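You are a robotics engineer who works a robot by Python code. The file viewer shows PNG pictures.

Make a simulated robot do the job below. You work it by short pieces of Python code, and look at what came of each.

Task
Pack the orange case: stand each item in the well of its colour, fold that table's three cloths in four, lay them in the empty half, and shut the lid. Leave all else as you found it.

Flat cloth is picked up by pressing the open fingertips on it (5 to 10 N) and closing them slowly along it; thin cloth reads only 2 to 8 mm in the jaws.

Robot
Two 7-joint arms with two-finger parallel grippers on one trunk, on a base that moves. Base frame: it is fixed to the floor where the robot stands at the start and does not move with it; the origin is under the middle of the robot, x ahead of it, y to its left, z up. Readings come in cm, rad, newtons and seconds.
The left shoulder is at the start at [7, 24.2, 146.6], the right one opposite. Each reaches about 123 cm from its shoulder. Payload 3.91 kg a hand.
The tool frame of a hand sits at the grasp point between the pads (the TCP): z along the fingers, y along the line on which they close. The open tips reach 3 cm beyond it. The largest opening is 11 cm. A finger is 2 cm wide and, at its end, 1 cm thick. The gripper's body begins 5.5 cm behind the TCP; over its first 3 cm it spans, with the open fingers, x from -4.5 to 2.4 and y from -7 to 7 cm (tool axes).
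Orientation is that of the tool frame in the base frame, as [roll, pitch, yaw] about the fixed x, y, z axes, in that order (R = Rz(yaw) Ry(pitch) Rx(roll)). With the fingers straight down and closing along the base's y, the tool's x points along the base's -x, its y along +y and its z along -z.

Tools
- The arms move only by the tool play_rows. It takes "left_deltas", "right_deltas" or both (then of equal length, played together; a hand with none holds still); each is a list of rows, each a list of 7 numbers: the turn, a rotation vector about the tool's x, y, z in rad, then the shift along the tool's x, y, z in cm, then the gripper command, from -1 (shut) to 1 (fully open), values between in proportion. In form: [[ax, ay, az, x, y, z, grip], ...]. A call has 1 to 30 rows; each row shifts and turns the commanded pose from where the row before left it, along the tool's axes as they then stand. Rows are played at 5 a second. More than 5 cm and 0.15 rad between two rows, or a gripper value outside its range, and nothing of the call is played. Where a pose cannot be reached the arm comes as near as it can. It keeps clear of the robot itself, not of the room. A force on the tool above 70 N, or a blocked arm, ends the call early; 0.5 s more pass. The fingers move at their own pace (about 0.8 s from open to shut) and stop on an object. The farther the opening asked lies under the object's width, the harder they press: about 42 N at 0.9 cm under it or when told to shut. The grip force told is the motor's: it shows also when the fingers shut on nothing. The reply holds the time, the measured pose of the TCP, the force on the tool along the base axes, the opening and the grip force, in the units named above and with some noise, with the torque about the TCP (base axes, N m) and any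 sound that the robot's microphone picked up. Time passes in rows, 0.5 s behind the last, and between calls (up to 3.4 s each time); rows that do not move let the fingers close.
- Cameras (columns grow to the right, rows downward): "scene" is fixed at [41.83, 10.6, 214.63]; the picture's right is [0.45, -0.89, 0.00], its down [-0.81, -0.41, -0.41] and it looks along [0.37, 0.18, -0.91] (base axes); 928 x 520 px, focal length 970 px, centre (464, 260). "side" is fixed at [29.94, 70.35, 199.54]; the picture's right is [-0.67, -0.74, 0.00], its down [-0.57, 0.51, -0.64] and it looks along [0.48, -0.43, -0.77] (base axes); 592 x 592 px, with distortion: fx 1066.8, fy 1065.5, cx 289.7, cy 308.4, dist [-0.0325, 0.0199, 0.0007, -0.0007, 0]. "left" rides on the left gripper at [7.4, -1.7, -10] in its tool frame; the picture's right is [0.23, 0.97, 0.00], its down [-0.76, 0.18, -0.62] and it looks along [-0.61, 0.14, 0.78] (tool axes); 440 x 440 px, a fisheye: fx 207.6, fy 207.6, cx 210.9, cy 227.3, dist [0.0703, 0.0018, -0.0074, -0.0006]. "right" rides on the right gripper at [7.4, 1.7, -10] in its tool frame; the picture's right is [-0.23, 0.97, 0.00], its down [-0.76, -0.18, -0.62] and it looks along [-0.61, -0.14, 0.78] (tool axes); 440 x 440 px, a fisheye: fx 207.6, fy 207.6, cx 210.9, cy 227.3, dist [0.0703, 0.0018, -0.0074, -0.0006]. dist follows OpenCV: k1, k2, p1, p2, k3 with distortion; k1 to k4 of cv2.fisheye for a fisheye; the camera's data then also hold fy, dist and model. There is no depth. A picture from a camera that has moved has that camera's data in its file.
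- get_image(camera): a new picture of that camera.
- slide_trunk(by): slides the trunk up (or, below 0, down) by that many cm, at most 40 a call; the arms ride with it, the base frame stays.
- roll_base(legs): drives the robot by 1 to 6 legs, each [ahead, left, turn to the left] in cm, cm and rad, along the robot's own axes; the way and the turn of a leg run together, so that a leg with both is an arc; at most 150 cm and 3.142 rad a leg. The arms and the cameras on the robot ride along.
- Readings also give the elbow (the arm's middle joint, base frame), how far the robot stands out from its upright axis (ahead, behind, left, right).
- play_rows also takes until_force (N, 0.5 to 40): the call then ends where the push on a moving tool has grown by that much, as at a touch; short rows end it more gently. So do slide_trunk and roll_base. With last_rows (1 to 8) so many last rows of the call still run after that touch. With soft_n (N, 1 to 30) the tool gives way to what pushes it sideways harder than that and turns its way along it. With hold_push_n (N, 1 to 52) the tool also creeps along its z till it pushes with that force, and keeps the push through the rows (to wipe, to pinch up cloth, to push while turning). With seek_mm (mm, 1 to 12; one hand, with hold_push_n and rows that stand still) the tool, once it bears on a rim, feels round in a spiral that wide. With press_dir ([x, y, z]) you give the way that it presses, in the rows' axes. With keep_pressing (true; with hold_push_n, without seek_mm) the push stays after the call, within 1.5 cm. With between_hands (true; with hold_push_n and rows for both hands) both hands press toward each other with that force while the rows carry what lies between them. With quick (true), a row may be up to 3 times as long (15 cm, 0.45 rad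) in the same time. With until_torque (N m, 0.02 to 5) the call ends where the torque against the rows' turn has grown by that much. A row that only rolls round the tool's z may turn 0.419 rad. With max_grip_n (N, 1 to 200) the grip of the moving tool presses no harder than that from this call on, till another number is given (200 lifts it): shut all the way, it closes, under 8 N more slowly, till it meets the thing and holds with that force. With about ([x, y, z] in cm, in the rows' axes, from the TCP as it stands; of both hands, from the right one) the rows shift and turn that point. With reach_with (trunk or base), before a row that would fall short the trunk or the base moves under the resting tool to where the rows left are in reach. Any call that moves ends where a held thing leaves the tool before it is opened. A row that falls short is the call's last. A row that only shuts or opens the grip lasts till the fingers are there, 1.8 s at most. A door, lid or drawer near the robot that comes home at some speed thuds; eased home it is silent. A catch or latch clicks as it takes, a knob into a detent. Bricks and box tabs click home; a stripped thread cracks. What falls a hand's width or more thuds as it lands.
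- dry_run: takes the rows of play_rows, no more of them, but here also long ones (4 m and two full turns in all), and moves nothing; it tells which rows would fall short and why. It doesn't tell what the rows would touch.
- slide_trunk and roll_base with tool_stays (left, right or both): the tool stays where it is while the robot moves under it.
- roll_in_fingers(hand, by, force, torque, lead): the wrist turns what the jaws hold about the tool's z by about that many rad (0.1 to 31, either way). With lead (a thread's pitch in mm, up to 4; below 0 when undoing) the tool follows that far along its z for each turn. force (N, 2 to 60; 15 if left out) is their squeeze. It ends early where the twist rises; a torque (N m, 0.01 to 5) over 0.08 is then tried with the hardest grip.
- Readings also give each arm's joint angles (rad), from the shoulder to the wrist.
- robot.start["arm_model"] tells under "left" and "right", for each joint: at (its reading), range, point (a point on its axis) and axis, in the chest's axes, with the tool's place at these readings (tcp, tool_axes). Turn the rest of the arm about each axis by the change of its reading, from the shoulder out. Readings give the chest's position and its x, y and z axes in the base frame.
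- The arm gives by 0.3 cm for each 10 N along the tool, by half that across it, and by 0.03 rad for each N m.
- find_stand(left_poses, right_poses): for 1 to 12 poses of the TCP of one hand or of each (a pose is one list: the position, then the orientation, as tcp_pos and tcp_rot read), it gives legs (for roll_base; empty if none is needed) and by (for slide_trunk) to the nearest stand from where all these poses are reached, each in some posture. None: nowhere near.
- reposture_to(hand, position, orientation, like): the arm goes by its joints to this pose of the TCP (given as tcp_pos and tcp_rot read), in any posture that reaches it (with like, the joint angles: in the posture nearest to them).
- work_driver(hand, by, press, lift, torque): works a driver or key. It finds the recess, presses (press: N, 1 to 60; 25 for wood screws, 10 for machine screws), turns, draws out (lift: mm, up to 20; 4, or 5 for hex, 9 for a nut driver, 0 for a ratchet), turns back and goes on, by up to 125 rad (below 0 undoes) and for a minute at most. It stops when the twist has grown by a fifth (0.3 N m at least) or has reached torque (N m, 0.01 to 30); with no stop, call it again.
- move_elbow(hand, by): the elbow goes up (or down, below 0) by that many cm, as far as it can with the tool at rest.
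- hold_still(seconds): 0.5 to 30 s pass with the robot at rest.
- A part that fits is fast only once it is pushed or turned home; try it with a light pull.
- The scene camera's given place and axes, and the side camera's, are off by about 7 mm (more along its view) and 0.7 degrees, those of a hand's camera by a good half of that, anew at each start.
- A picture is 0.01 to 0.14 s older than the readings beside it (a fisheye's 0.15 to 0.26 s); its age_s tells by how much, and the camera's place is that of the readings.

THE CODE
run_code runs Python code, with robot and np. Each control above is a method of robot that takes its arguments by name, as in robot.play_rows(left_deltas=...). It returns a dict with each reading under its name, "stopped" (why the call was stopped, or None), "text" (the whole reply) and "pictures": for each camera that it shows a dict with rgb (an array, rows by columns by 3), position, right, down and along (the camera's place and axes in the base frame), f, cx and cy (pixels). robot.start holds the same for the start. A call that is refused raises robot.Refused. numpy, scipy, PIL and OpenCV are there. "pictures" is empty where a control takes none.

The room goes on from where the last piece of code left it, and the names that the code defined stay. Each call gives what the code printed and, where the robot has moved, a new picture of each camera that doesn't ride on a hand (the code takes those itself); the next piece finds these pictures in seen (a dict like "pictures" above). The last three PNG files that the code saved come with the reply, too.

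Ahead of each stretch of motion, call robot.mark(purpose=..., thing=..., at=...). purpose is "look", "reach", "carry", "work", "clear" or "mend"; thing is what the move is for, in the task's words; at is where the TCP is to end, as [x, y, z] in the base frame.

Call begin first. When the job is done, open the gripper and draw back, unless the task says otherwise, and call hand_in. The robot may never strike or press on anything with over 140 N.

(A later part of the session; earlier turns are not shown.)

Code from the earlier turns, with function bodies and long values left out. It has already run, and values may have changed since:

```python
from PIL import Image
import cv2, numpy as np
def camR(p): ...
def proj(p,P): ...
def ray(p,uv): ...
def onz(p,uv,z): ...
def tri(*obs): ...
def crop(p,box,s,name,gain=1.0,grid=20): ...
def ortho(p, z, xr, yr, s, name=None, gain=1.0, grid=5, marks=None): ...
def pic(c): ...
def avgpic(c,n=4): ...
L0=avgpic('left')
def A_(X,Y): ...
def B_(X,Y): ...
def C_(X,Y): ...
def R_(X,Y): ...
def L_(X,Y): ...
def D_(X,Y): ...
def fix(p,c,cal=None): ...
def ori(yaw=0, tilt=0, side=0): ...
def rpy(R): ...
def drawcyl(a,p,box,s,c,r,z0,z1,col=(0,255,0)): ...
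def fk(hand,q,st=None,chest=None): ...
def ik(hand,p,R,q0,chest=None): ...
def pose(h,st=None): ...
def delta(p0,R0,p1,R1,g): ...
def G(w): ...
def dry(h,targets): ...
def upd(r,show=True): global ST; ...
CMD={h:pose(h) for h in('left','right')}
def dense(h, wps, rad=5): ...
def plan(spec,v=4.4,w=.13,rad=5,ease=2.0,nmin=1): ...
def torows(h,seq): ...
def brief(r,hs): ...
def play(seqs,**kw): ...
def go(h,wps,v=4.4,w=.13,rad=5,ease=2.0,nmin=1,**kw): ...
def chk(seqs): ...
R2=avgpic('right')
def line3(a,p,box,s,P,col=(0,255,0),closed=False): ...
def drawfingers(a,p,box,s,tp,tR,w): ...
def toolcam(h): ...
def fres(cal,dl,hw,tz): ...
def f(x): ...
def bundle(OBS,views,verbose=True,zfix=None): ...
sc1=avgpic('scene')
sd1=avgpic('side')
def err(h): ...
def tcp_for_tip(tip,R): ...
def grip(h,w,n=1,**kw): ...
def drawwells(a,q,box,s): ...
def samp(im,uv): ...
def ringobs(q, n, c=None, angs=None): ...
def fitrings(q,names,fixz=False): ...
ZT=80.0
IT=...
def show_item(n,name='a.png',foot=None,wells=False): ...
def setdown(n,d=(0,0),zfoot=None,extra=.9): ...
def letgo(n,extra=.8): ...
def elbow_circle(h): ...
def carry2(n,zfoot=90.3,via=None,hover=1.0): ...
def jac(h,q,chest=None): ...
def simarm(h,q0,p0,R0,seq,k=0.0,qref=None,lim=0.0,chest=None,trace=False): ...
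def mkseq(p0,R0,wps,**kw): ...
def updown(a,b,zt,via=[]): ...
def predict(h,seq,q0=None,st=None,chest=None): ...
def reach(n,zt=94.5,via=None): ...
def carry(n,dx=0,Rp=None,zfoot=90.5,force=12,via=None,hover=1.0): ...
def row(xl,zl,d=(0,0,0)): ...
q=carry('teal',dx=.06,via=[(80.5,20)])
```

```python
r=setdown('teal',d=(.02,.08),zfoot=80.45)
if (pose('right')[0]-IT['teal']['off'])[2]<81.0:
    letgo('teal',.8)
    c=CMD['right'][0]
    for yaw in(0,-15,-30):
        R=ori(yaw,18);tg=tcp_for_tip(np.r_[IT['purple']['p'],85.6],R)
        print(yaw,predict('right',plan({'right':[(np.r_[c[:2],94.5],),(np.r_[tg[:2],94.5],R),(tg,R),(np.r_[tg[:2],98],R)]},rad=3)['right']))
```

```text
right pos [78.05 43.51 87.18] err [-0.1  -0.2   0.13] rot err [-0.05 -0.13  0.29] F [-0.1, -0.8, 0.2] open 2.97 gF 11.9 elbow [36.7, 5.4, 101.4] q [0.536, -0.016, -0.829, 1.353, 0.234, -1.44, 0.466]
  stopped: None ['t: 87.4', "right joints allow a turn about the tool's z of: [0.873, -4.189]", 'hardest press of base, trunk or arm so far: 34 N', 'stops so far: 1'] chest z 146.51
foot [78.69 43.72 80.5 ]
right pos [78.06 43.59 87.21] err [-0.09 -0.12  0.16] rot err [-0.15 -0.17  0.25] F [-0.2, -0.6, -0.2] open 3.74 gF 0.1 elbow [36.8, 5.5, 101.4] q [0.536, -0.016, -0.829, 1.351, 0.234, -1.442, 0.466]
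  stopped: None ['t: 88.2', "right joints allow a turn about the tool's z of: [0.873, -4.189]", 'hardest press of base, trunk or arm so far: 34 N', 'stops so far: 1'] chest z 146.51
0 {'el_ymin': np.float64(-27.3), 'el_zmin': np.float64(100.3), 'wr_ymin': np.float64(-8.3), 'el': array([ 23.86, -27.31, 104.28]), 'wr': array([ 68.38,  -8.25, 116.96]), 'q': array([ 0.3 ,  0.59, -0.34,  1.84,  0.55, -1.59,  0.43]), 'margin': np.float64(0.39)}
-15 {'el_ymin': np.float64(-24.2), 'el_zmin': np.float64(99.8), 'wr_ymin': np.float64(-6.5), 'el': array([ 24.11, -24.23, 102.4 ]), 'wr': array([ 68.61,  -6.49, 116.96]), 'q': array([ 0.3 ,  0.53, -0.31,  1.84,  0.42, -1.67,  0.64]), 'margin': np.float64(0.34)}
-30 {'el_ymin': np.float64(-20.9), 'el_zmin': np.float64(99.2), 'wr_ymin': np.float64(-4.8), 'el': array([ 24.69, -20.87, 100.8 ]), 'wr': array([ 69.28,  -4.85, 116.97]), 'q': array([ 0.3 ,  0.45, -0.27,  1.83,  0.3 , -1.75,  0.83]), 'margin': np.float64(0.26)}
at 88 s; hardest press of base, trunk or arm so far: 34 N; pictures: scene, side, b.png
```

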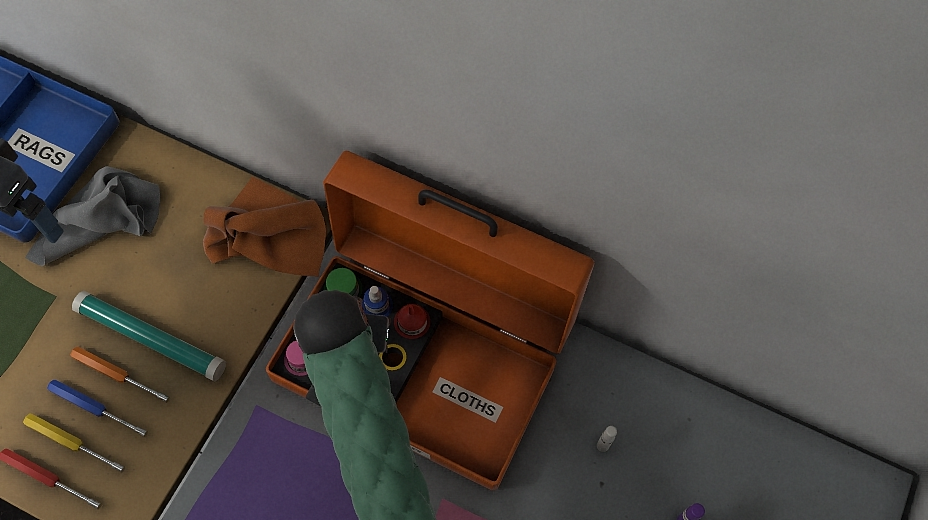

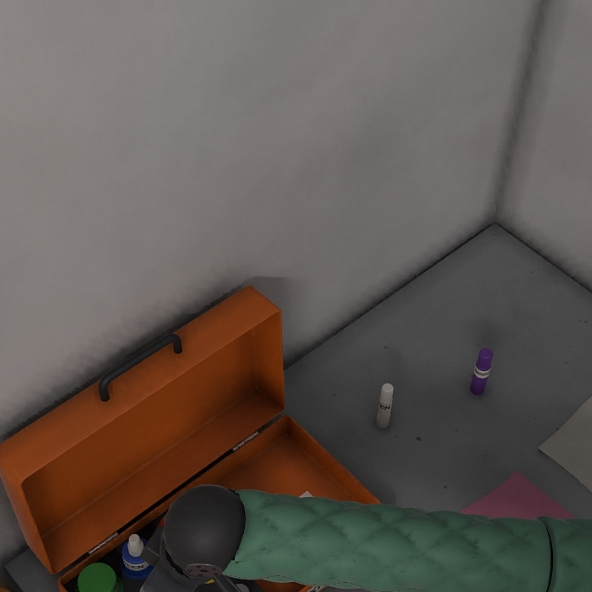

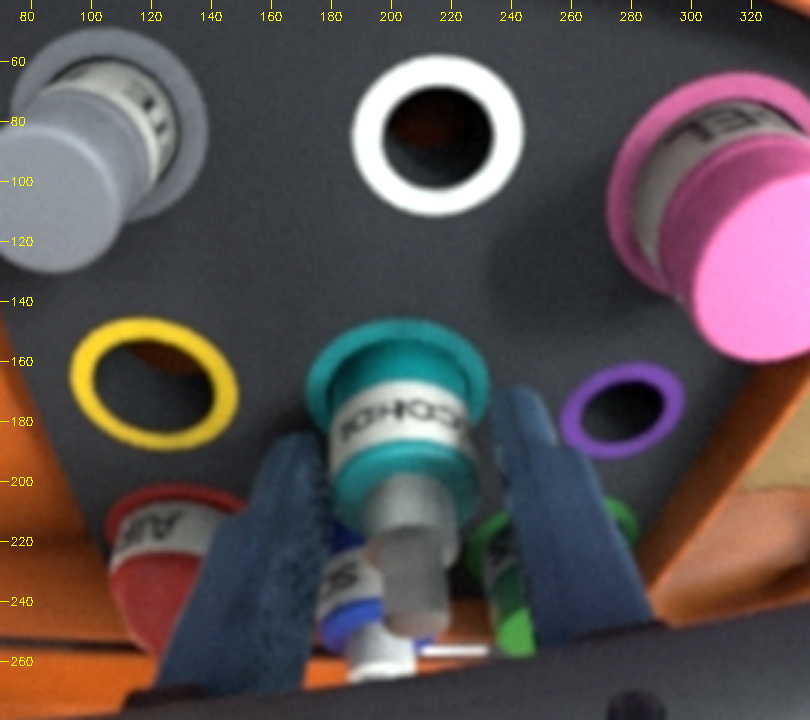

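```python
IT['purple']['R']=ori(-35,18);IT['purple']['tip']=5.9
r=reach('purple');q=show_item('purple');qpre=q
```

```text
17 every row is in reach {'el_ymin': np.float64(-19.0), 'el_zmin': np.float64(99.0), 'wr_ymin': np.float64(-4.4), 'el': array([ 22.64, -18.59,  99.  ]), 'wr': array([ 69.87,  -4.36, 107.56]), 'q': array([ 0.25,  0.41, -0.29,  1.7 ,  0.22, -1.61,  0.9 ]), 'margin': np.float64(0.29)}
right pos [75.88 -7.38 88.79] err [ 0.11 -0.2   0.2 ] rot err [-0.29 -0.07  0.41] F [0.7, -0.9, -0.2] open 3.74 gF 0.0 elbow [23.1, -18.6, 99.1] q [0.255, 0.408, -0.298, 1.688, 0.216, -1.604, 0.899]
  stopped: None ['t: 92.1', "right joints allow a turn about the tool's z of: [2.094, -4.712]", 'hardest press of base, trunk or arm so far: 34 N', 'stops so far: 1'] chest z 146.54
at 92 s; hardest press of base, trunk or arm so far: 34 N; pictures: scene, side, a.png
```

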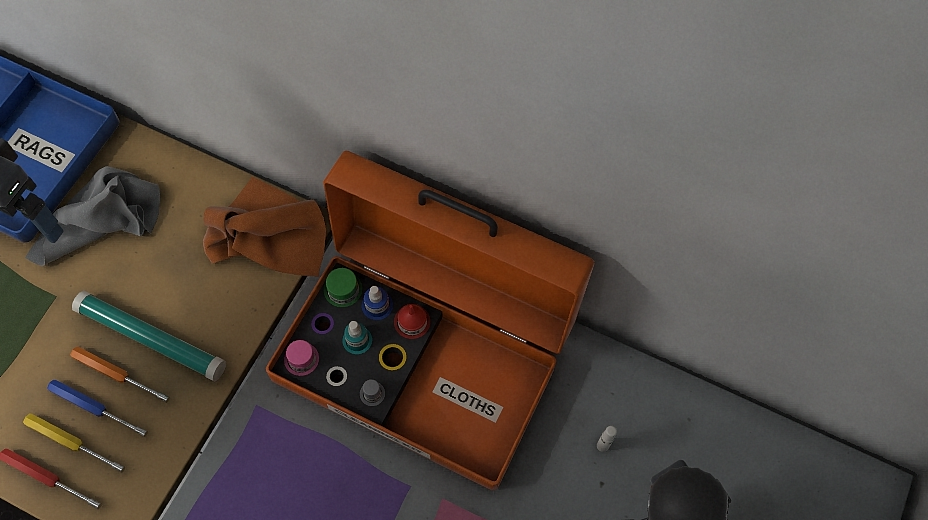

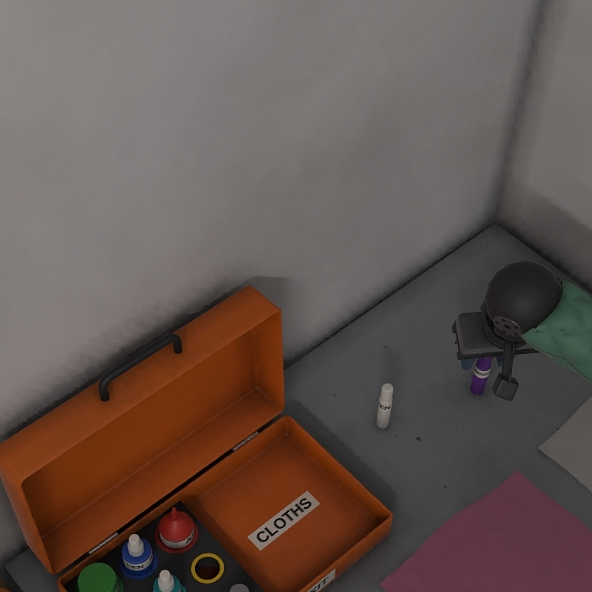

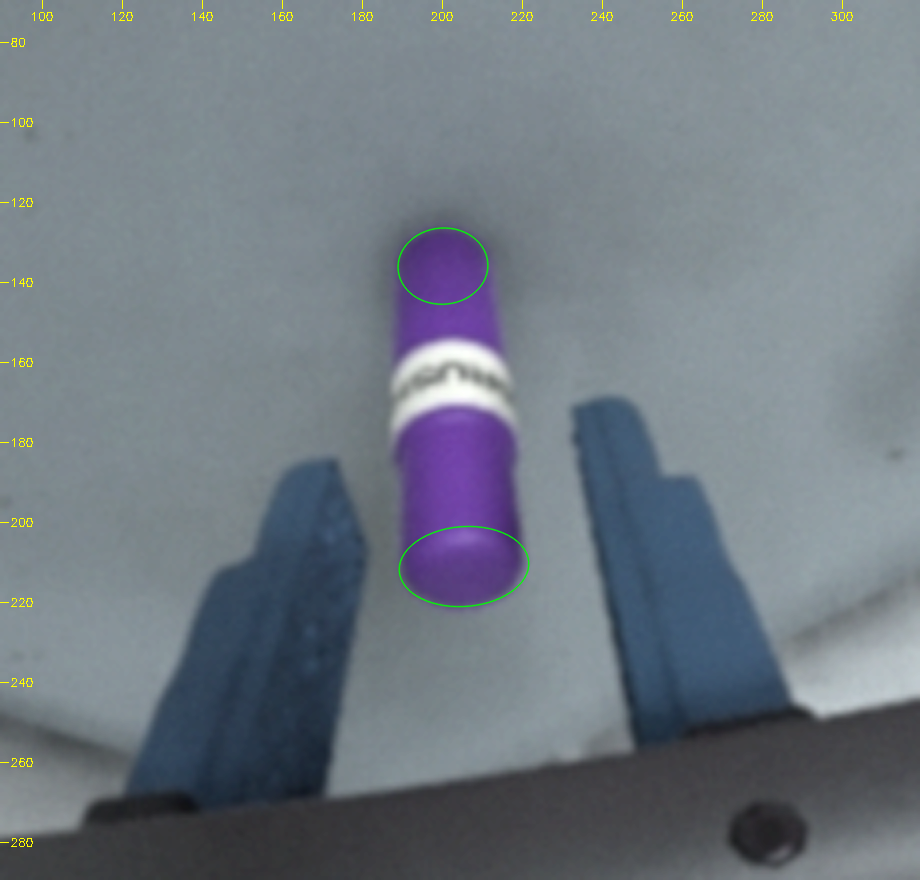

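```python
q=carry('purple',dx=.02,Rp=ori(10,18),force=10)
d=fitrings(q,['yellow','white','teal'])
```

```text
right pos [75.86 -7.33 88.81] err [ 0.09 -0.15  0.22] rot err [-0.41 -0.05  0.32] F [0.2, -0.8, 0.2] open 1.96 gF 10.4 elbow [23.1, -18.6, 99.0] q [0.255, 0.407, -0.298, 1.689, 0.211, -1.606, 0.901]
  stopped: None ['t: 94.2', "right joints allow a turn about the tool's z of: [2.094, -4.712]", 'hardest press of base, trunk or arm so far: 34 N', 'stops so far: 1'] chest z 146.54
19 every row is in reach {'el_ymin': np.float64(-19.7), 'el_zmin': np.float64(99.1), 'wr_ymin': np.float64(-4.4), 'el': array([ 38.73,  10.73, 103.78]), 'wr': array([ 71.44,  47.85, 111.39]), 'q': array([ 0.59, -0.12, -0.85,  1.31,  0.16, -1.54,  0.67]), 'margin': np.float64(0.2)}
right pos [77.97 49.23 92.65] err [-0.08 -0.19  0.16] rot err [-0.17 -0.14  0.17] F [0.3, -0.7, -0.3] open 1.96 gF 10.8 elbow [38.5, 10.6, 103.4] q [0.583, -0.112, -0.84, 1.333, 0.161, -1.55, 0.674]
  stopped: None ['t: 99.1', "right joints allow a turn about the tool's z of: [0.524, -4.363]", 'hardest press of base, trunk or arm so far: 34 N', 'stops so far: 1'] chest z 146.52
shift [ 0.12 -0.07  0.07] {'yellow': (48, -0.02), 'white': (48, -0.01), 'teal': (19, -0.02)} rms 0.037
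at 99 s; hardest press of base, trunk or arm so far: 34 N; pictures: scene, side, a.png
```

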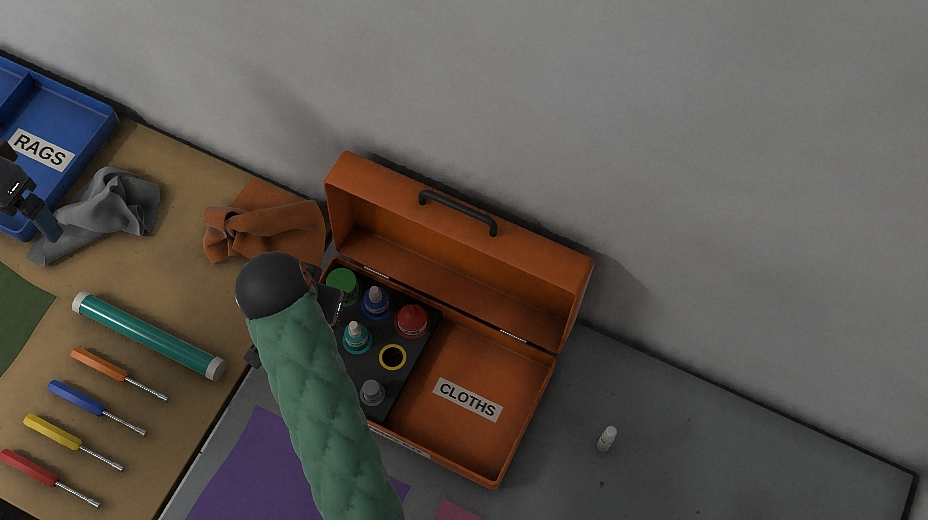

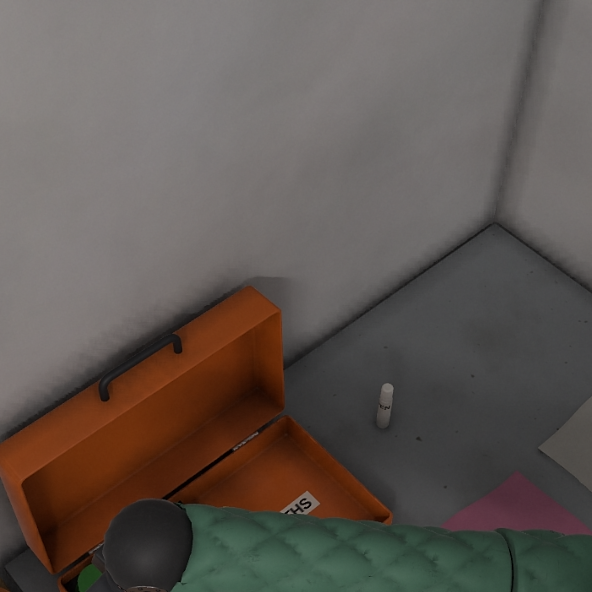

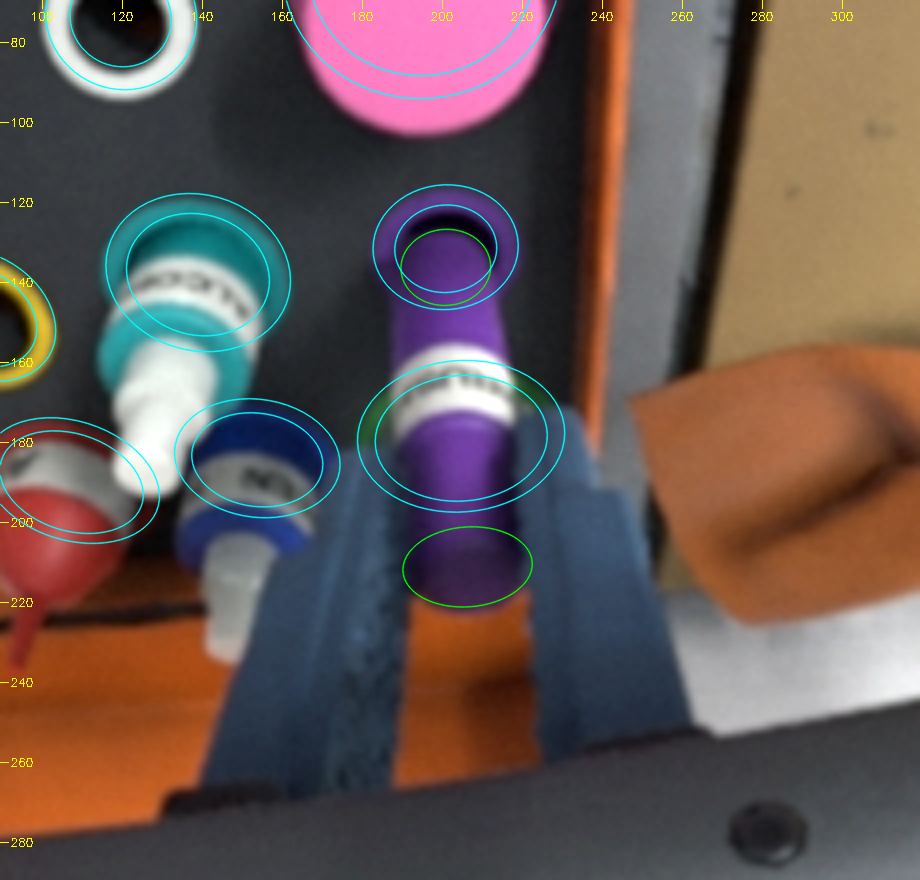

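```python
r=setdown('purple',d=(.06,-.05),zfoot=80.45)
if (pose('right')[0]-IT['purple']['off'])[2]<81.0:
    letgo('purple',.9)
    IT['white']['R']=ori(0,18);IT['white']['tip']=5.9
    r=reach('white');q=show_item('white');qpre=q
```

```text
right pos [78.17 49.25 89.3 ] err [-0.11 -0.15  0.2 ] rot err [-0.17 -0.14  0.17] F [-0.2, -1.2, 1.6] open 1.96 gF 10.6 elbow [37.9, 10.9, 103.0] q [0.571, -0.117, -0.845, 1.276, 0.15, -1.489, 0.67]
  stopped: None ['t: 100.9', "right joints allow a turn about the tool's z of: [0.524, -4.363]", 'hardest press of base, trunk or arm so far: 34 N', 'stops so far: 1'] chest z 146.52
foot [78.71 49.34 80.49]
right pos [78.16 49.23 89.21] err [-0.12 -0.17  0.11] rot err [-0.19 -0.03  0.23] F [0.0, -0.6, -0.4] open 2.83 gF 0.1 elbow [37.9, 10.9, 103.0] q [0.571, -0.117, -0.845, 1.276, 0.15, -1.489, 0.67]
  stopped: None ['t: 101.7', "right joints allow a turn about the tool's z of: [0.524, -4.363]", 'hardest press of base, trunk or arm so far: 34 N', 'stops so far: 1'] chest z 146.52
15 every row is in reach {'el_ymin': np.float64(-17.4), 'el_zmin': np.float64(100.8), 'wr_ymin': np.float64(5.9), 'el': array([ 29.2 , -16.95, 101.03]), 'wr': array([ 73.25,   5.91, 107.67]), 'q': array([ 0.39,  0.39, -0.53,  1.62,  0.38, -1.48,  0.5 ]), 'margin': np.float64(0.28)}
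right pos [80.33  6.26 88.84] err [ 0.07 -0.13  0.2 ] rot err [ 0.09 -0.11  0.23] F [0.4, -0.8, -0.4] open 3.15 gF 0.2 elbow [29.6, -17.2, 101.1] q [0.398, 0.394, -0.536, 1.614, 0.382, -1.477, 0.51]
  stopped: None ['t: 106.0', "right joints allow a turn about the tool's z of: [2.094, -4.538]", 'hardest press of base, trunk or arm so far: 34 N', 'stops so far: 1'] chest z 146.53
at 106 s; hardest press of base, trunk or arm so far: 34 N; pictures: scene, side, b.png, a.png
```

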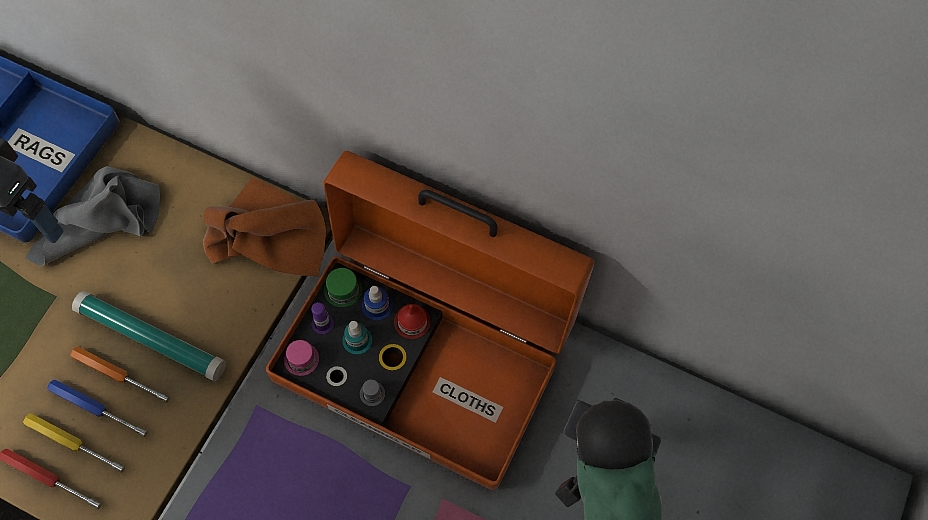

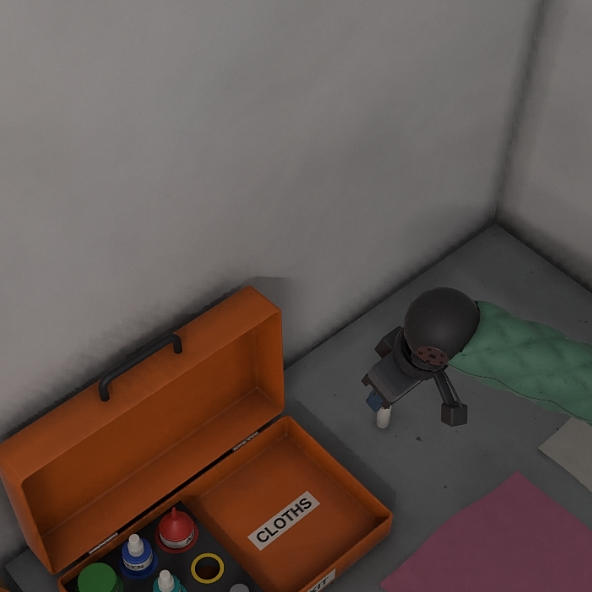

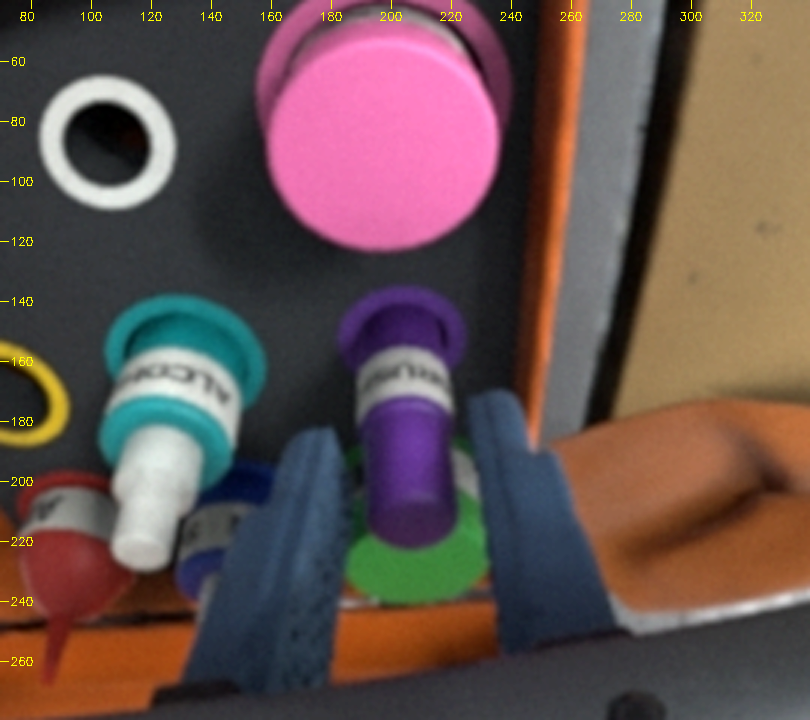

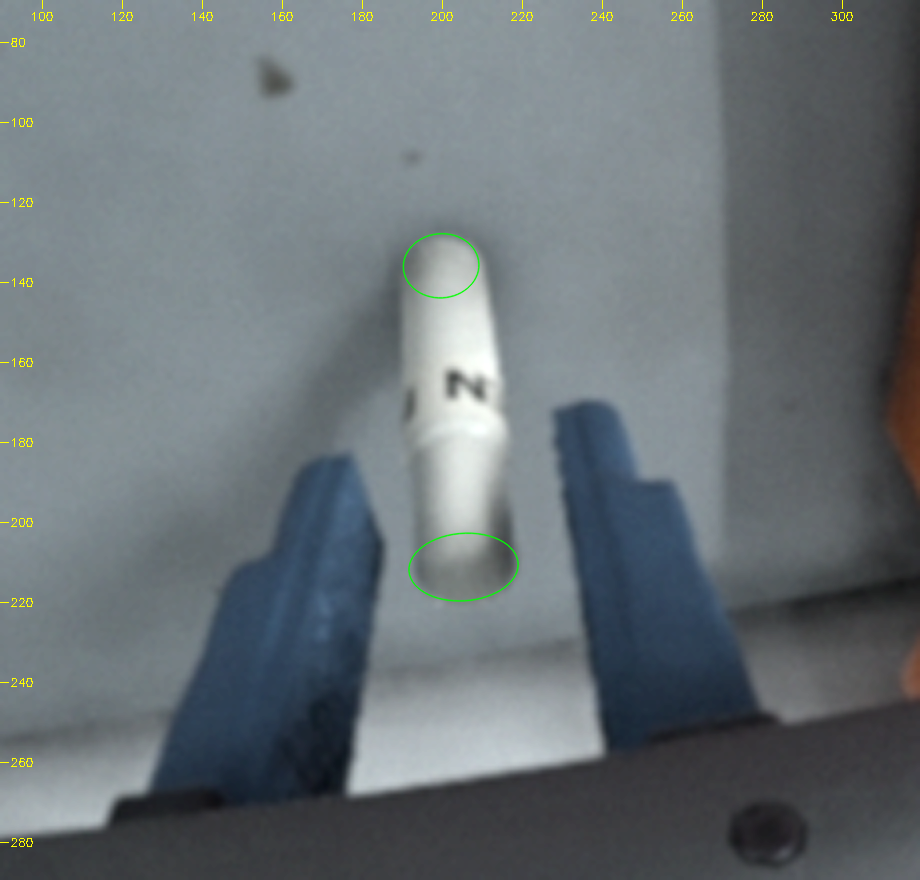

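```python
q=carry('white',dx=.02,force=10,zfoot=88.5,via=[(73,30)])
d=fitrings(q,['yellow','grey','pink','teal','purple'])
```

```text
right pos [80.37  6.32 88.97] err [ 0.11 -0.07  0.33] rot err [-0.09 -0.11  0.29] F [-0.7, -0.8, 3.5] open 1.44 gF 9.9 elbow [29.8, -17.1, 101.2] q [0.401, 0.393, -0.538, 1.613, 0.38, -1.48, 0.51]
  stopped: None ['t: 107.7', "right joints allow a turn about the tool's z of: [2.094, -4.538]", 'hardest press of base, trunk or arm so far: 34 N', 'stops so far: 1'] chest z 146.53
14 every row is in reach {'el_ymin': np.float64(-17.8), 'el_zmin': np.float64(99.7), 'wr_ymin': np.float64(5.9), 'el': array([33.91,  6.05, 99.87]), 'wr': array([ 65.31,  43.25, 111.55]), 'q': array([ 0.48, -0.03, -0.84,  1.54,  0.1 , -1.66,  0.84]), 'margin': np.float64(0.25)}
right pos [71.95 43.62 92.58] err [-0.1  -0.14  0.04] rot err [-0.2  -0.11  0.26] F [0.4, -0.4, -0.6] open 1.44 gF 10.4 elbow [33.8, 5.9, 99.6] q [0.473, -0.024, -0.84, 1.548, 0.098, -1.663, 0.841]
  stopped: None ['t: 111.0', "right joints allow a turn about the tool's z of: [0.524, -4.887]", 'hardest press of base, trunk or arm so far: 34 N', 'stops so far: 1'] chest z 146.51
shift [-0.01  0.04  0.04] {'yellow': (34, -0.02), 'pink': (17, -0.14), 'teal': (12, -0.08), 'purple': (18, -0.04)} rms 0.035
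at 111 s; hardest press of base, trunk or arm so far: 34 N; pictures: scene, side, a.png
```

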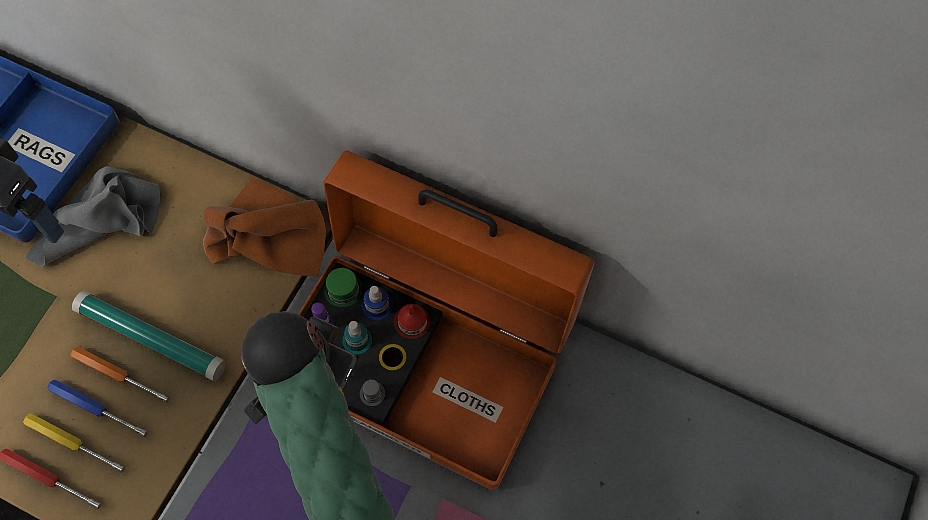

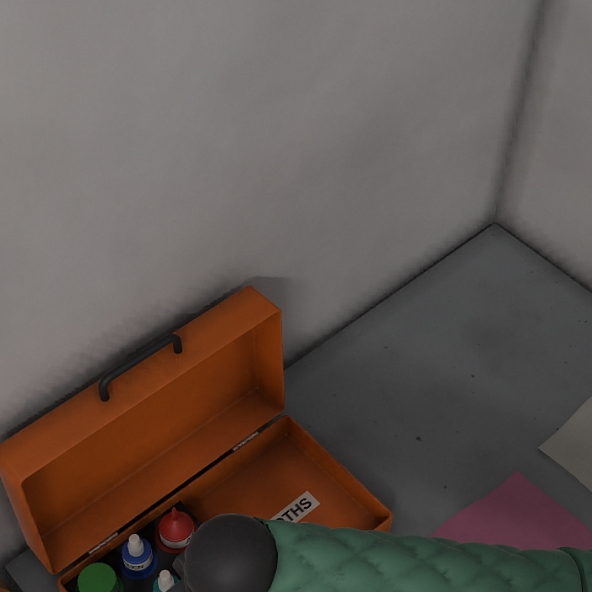

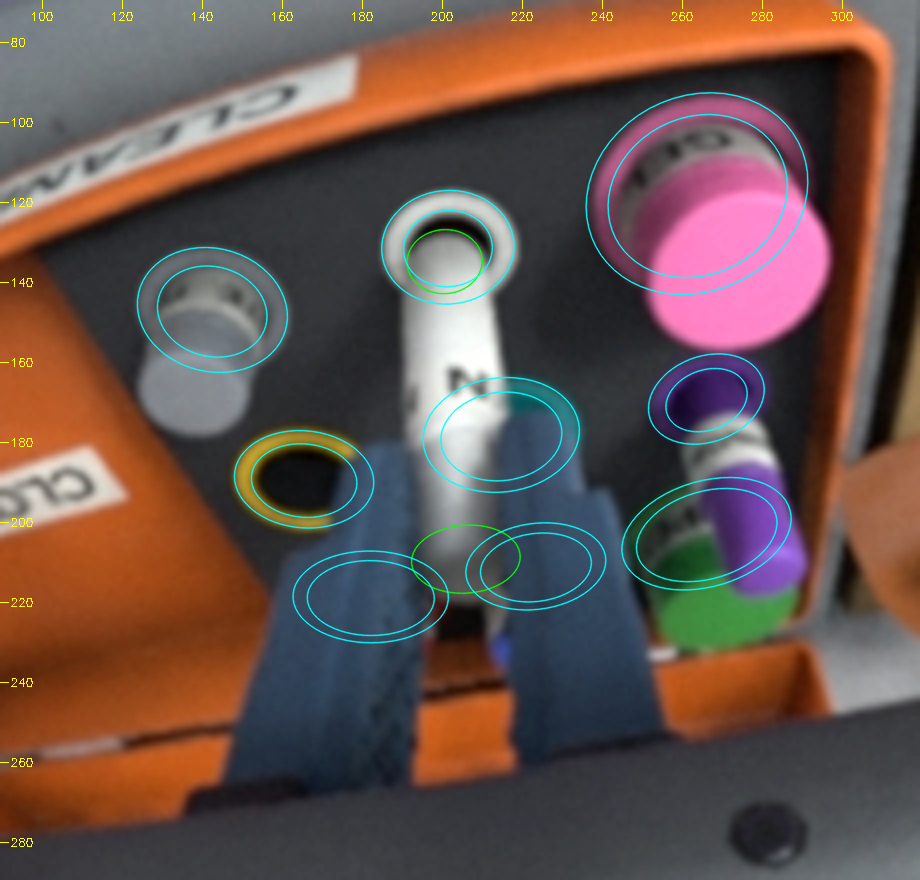

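```python
r=setdown('white',d=(.02,.04),zfoot=80.42)
if (pose('right')[0]-IT['white']['off'])[2]<81.0: letgo('white',1.0)
ims=[ortho(fix(p,c),ZT,(30,70),(-40,60),6.5,gain=1.4) for c,p in [('scene',sc1),('side',sd1),('left',L0),('right',R2)]]
Image.fromarray(np.vstack([np.hstack(ims[:2]),np.hstack(ims[2:])])).save('a.png')
```

```text
right pos [72.21 43.74 91.8 ] err [-0.06 -0.14  2.45] rot err [-0.2  -0.11  0.26] F [0.3, -0.6, -0.7] open 1.44 gF 9.9 elbow [33.7, 6.1, 99.6] q [0.471, -0.026, -0.838, 1.531, 0.096, -1.648, 0.84]
  stopped: stopped in row 3 (right hand): the force on the tool changed by as much as was asked; the commanded pose now lies on the row's line, as far along as the tool got ['t: 112.2', "right joints allow a turn about the tool's z of: [0.524, -4.887]", 'hardest press of base, trunk or arm so far: 34 N', 'stops so far: 1', "stopped in row 3 (right hand): the force on the tool changed by as much as was asked; the commanded pose now lies on the row's line, as far along as the tool got"] chest z 146.5
foot [72.7  43.74 82.83]
at 112 s; hardest press of base, trunk or arm so far: 34 N; pictures: scene, side, a.png
```

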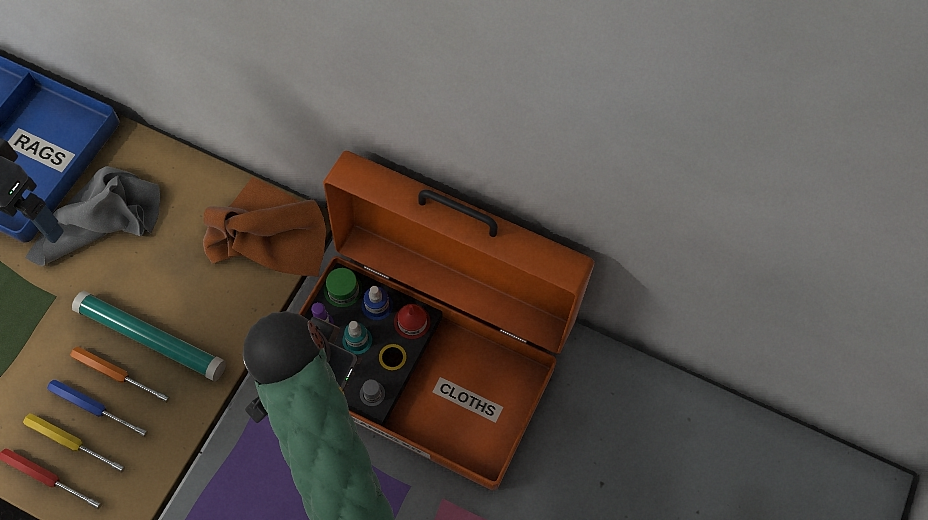

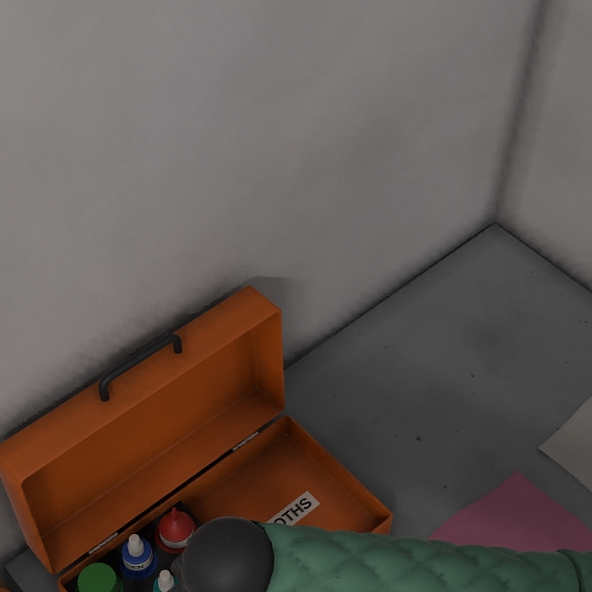

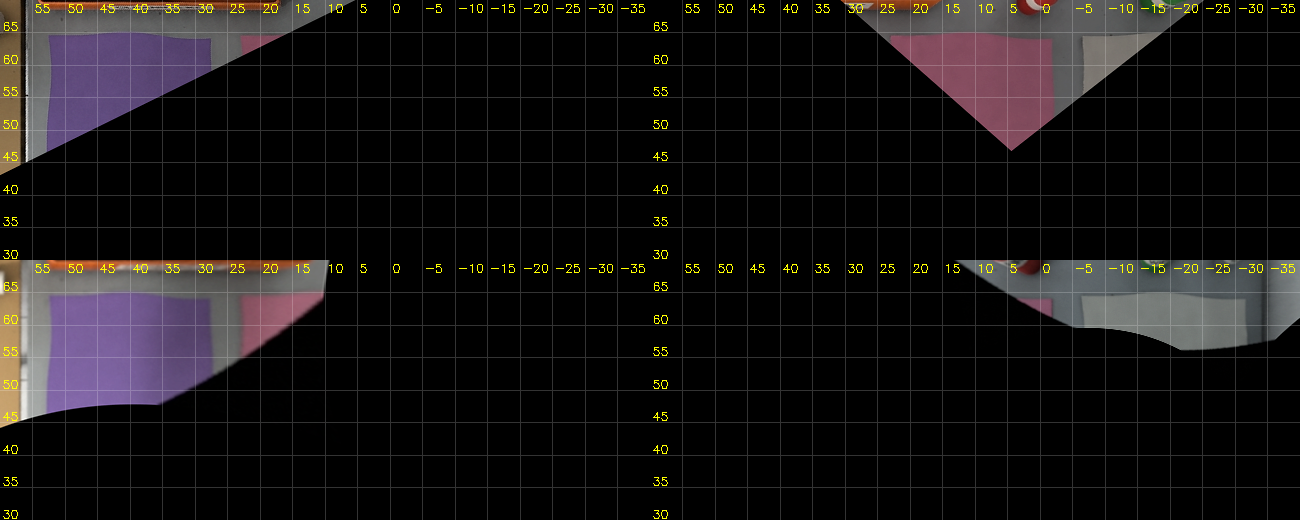

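```python
it=IT['white'];p=avgpic('right',5);q=fix(p,'right');ft=pose('right')[0]-it['off']
box=(170,105,240,230);a=crop(p,box,7,None,1.1,10);b=a.copy()
drawcyl(b,q,np.array(box),7,ft,.8,ft[2],ft[2]+8.2);drawwells(b,q,box,7)
c=crop(qpre,box,7,None,1.3,10)
Image.fromarray(np.hstack([a,b,c])).save('a.png')
print(fitrings(q,['yellow','white']))
```

```text
shift [ 0.01 -0.04  0.01] {'yellow': (34, -0.02), 'white': (25, -0.03)} rms 0.017
[ 0.01 -0.04  0.01]
at 112 s; hardest press of base, trunk or arm so far: 34 N; pictures: a.png
```

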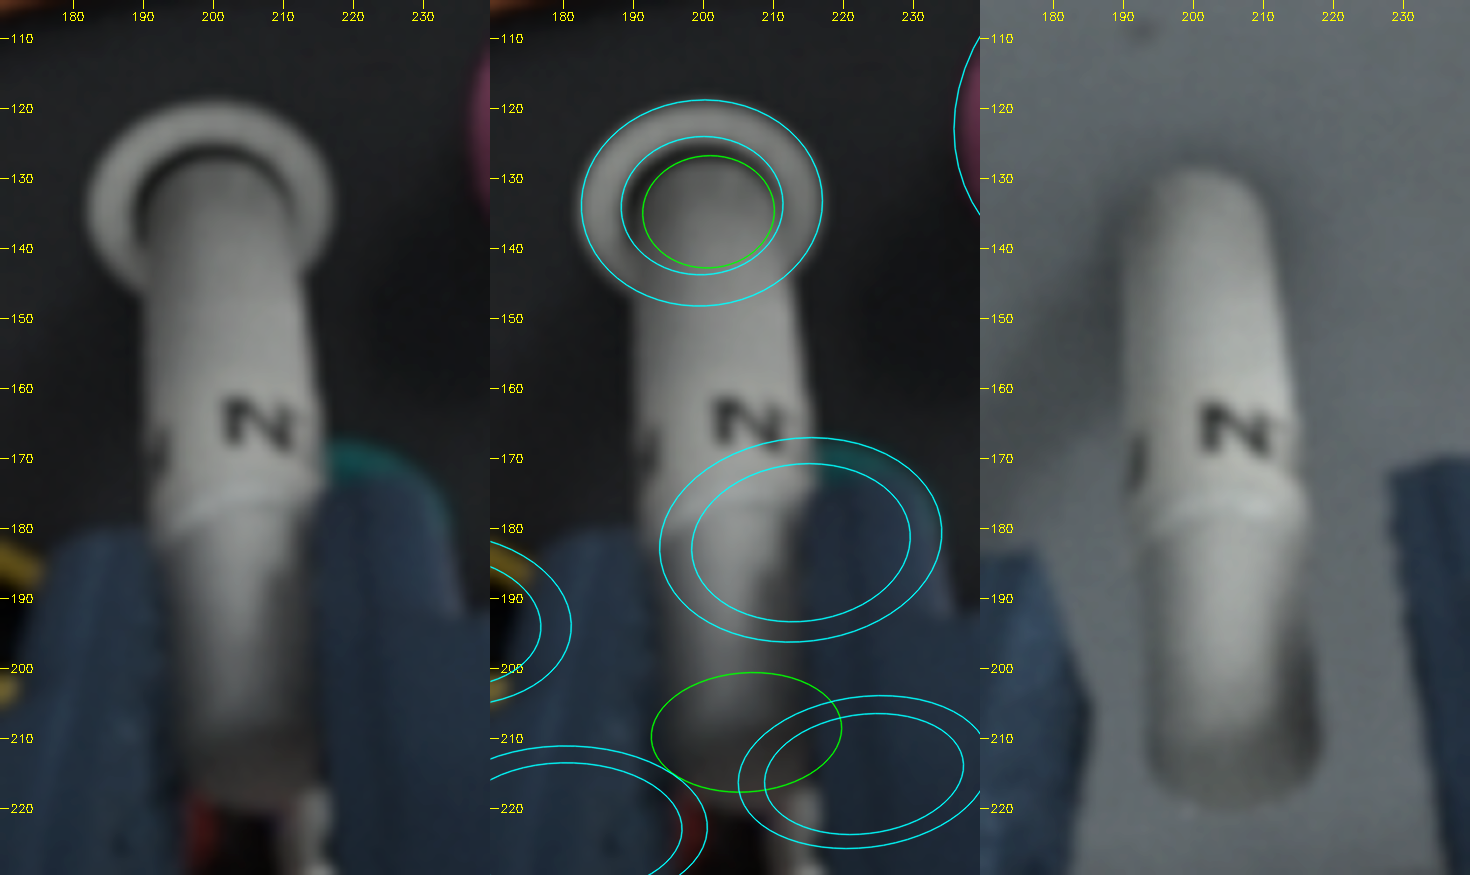

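```python
p0=pose('right')[0];CMD['right']=(p0,CMD['right'][1]);R=CMD['right'][1]
a=p0+[-.06,-.13,.05];b=np.r_[a[:2],80.42+it['off'][2]]
sq={'right':[(a,R,0),(a,R,0)]+[(a+(b-a)*t,R,0) for t in(.2,.45,.7,.9,1)]}
r=play(sq,until_force=3.5);print('foot',pose('right')[0]-it['off'])
if (pose('right')[0]-it['off'])[2]<81.0: letgo('white',1.0)
```

```text
right pos [72.14 43.66 89.48] err [-0.01  0.05  0.09] rot err [-0.    0.11  0.  ] F [0.0, -0.7, 0.7] open 1.44 gF 10.0 elbow [33.1, 6.0, 99.3] q [0.459, -0.024, -0.841, 1.499, 0.087, -1.607, 0.84]
  stopped: None ['t: 114.0', "right joints allow a turn about the tool's z of: [0.524, -4.887]", 'hardest press of base, trunk or arm so far: 34 N', 'stops so far: 1'] chest z 146.5
foot [72.63 43.66 80.51]
right pos [72.12 43.63 89.45] err [-0.03  0.02  0.06] rot err [-0.2   0.01  0.26] F [0.2, -0.8, 0.0] open 2.42 gF 0.0 elbow [33.1, 6.01, 99.2] q [0.457, -0.024, -0.841, 1.499, 0.087, -1.607, 0.84]
  stopped: None ['t: 115.0', "right joints allow a turn about the tool's z of: [0.524, -4.887]", 'hardest press of base, trunk or arm so far: 34 N', 'stops so far: 1'] chest z 146.5
at 115 s; hardest press of base, trunk or arm so far: 34 N; pictures: scene, side, b.png
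```

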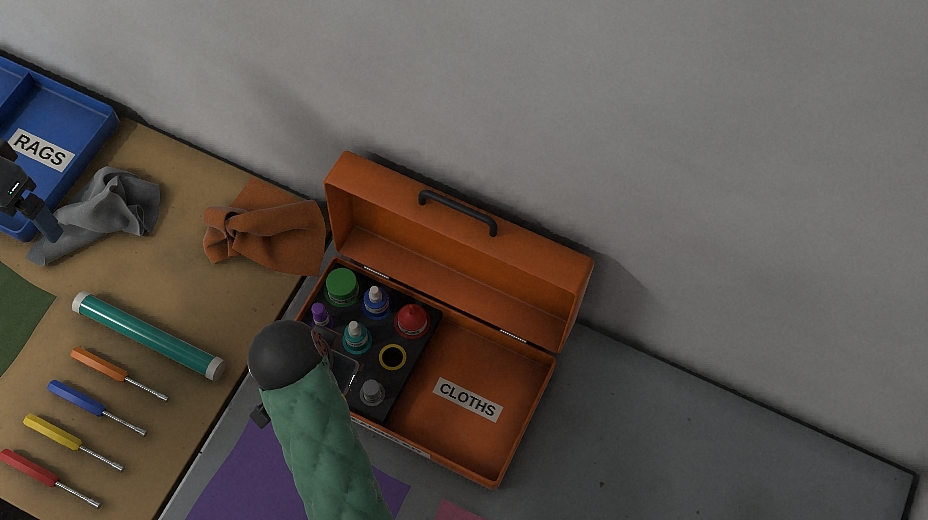

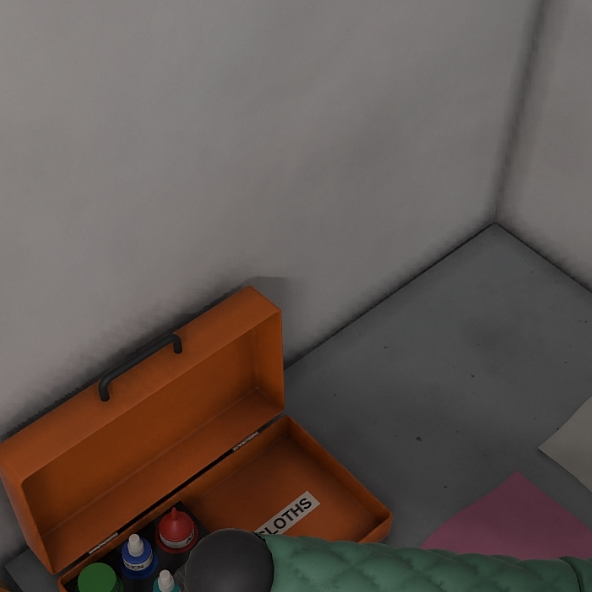

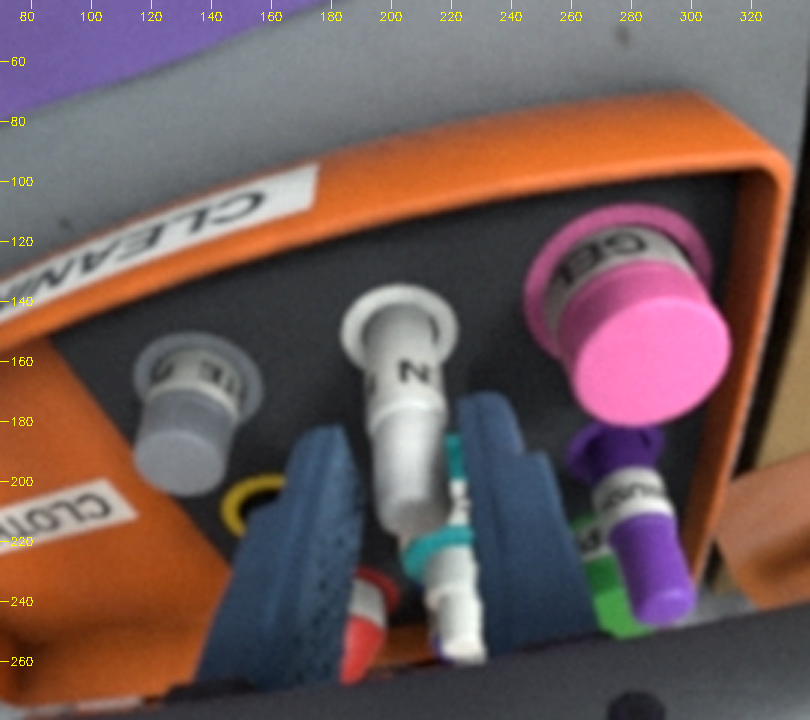

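```python
CMD['left']=(pose('left')[0],pose('left')[1])
RT=ori(0,20);c=CMD['right'][0];cl=CMD['left'][0]
pr_=tcp_for_tip([40,30.5,87],RT);pl_=tcp_for_tip([40,49.5,87],RT)
sq=plan({'right':[(np.r_[c[:2],94],),((58,33,94),RT,4),(pr_,RT,4)],'left':[((64,78,107),),((50,62,99),RT,4),(pl_,RT,4)]},rad=[3,10])
print(len(sq['right']),chk(sq))
for h in sq: print(h,predict(h,sq[h]))
print(robot.dry_run(right_deltas=torows('right',sq['right']))['text'])
```

```text
14 every row is in reach
right {'el_ymin': np.float64(-12.4), 'el_zmin': np.float64(94.2), 'wr_ymin': np.float64(30.0), 'el': array([  8.9 , -12.4 ,  94.39]), 'wr': array([ 31.52,  30.03, 108.31]), 'q': array([ 0.  ,  0.33, -1.  ,  2.21, -0.13, -1.75,  1.01]), 'margin': np.float64(0.23)}
left {'el_ymin': np.float64(91.7), 'el_zmin': np.float64(111.4), 'wr_ymin': np.float64(49.0), 'el': array([  5.42,  91.7 , 111.36]), 'wr': array([ 31.37,  48.99, 108.43]), 'q': array([-0.11,  0.91, -0.79,  2.39,  0.18, -1.41,  1.09]), 'margin': np.float64(0.12)}
every row is in reach
at 115 s; hardest press of base, trunk or arm so far: 34 N; pictures: scene, side
```

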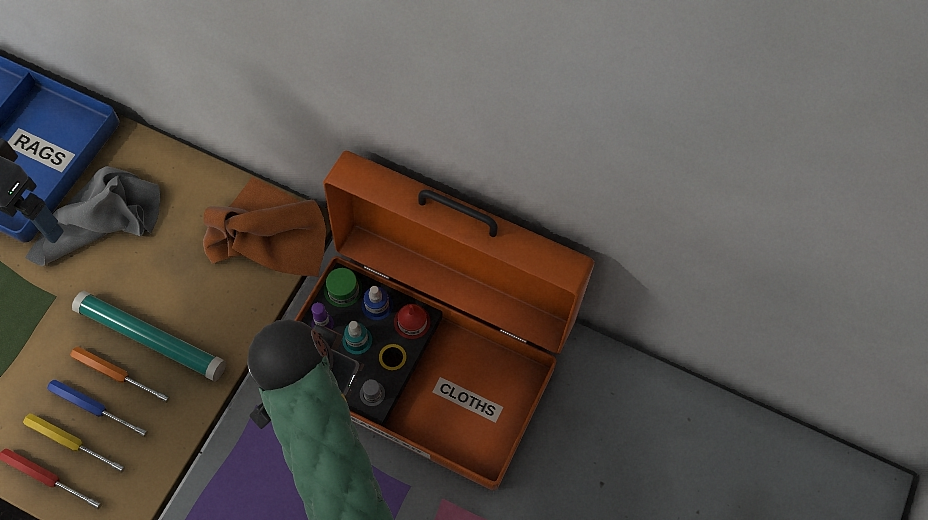

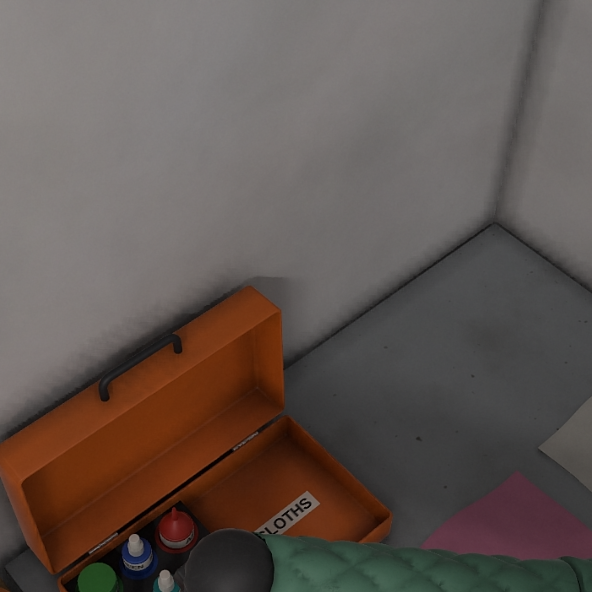

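```python
RD=ori(0,0)
pr_=np.array([39.5,30.7,91.5]);pl_=np.array([39.5,49.3,91.5])
sq=plan({'right':[(np.r_[c[:2],94],),((56,33,95),ori(0,5),4),(pr_,RD,4)],'left':[((64,78,107),),((50,60,99),RD,4),(pl_,RD,4)]},rad=[3,10],ease=2.5)
print(len(sq['right']),chk(sq))
for h in sq: print(h,predict(h,sq[h]))
robot.mark(purpose='reach',thing='purple cloth, near corners',at=[40,30.7,83])
r=play(sq)
Lp=avgpic('left');Rp=avgpic('right')
Image.fromarray(np.hstack([crop(Lp,(0,0,440,330),1.6,None,1.4,0),crop(Rp,(0,0,440,330),1.6,None,1.6,0)])).save('a.png')
Image.fromarray(np.vstack([ortho(fix(Lp,'left'),ZT+.2,(25,70),(10,65),13,gain=1.4),ortho(fix(Rp,'right'),ZT+.2,(25,70),(10,65),13,gain=1.6)])).save('b.png')
```

```text
14 every row is in reach
right {'el_ymin': np.float64(-7.1), 'el_zmin': np.float64(93.3), 'wr_ymin': np.float64(30.2), 'el': array([10.47, -7.15, 93.3 ]), 'wr': array([ 38.54,  30.25, 111.19]), 'q': array([ 0.02,  0.22, -0.85,  2.17,  0.17, -2.  ,  0.94]), 'margin': np.float64(-0.0)}
left {'el_ymin': np.float64(91.4), 'el_zmin': np.float64(111.4), 'wr_ymin': np.float64(48.8), 'el': array([ 12.11,  91.41, 111.4 ]), 'wr': array([ 38.38,  48.79, 111.31]), 'q': array([ 0.08,  0.91, -0.82,  2.34,  0.63, -1.63,  1.06]), 'margin': np.float64(0.17)}
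right pos [39.41 30.59 91.53] err [-0.09 -0.11  0.03] rot err [-0.02 -0.    0.02] F [0.1, -0.1, -0.1] open 3.81 gF 0.1 elbow [10.6, -7.0, 93.2] q [0.021, 0.215, -0.85, 2.157, 0.171, -1.998, 0.932]
left pos [39.3  49.14 91.74] err [-0.2  -0.16  0.24] rot err [ 0.09 -0.   -0.09] F [0.3, -0.3, -0.1] open 4.03 gF 0.0 elbow [12.2, 91.2, 111.3] q [0.077, 0.904, -0.813, 2.335, 0.632, -1.627, 1.051]
  stopped: None ['t: 119.0', "left joints allow a turn about the tool's z of: [4.712, -2.967]", "right joints allow a turn about the tool's z of: [2.443, -5.411]", 'hardest press of base, trunk or arm so far: 34 N', 'stops so far: 1'] chest z 146.5
at 119 s; hardest press of base, trunk or arm so far: 34 N; pictures: scene, side, a.png, b.png
```

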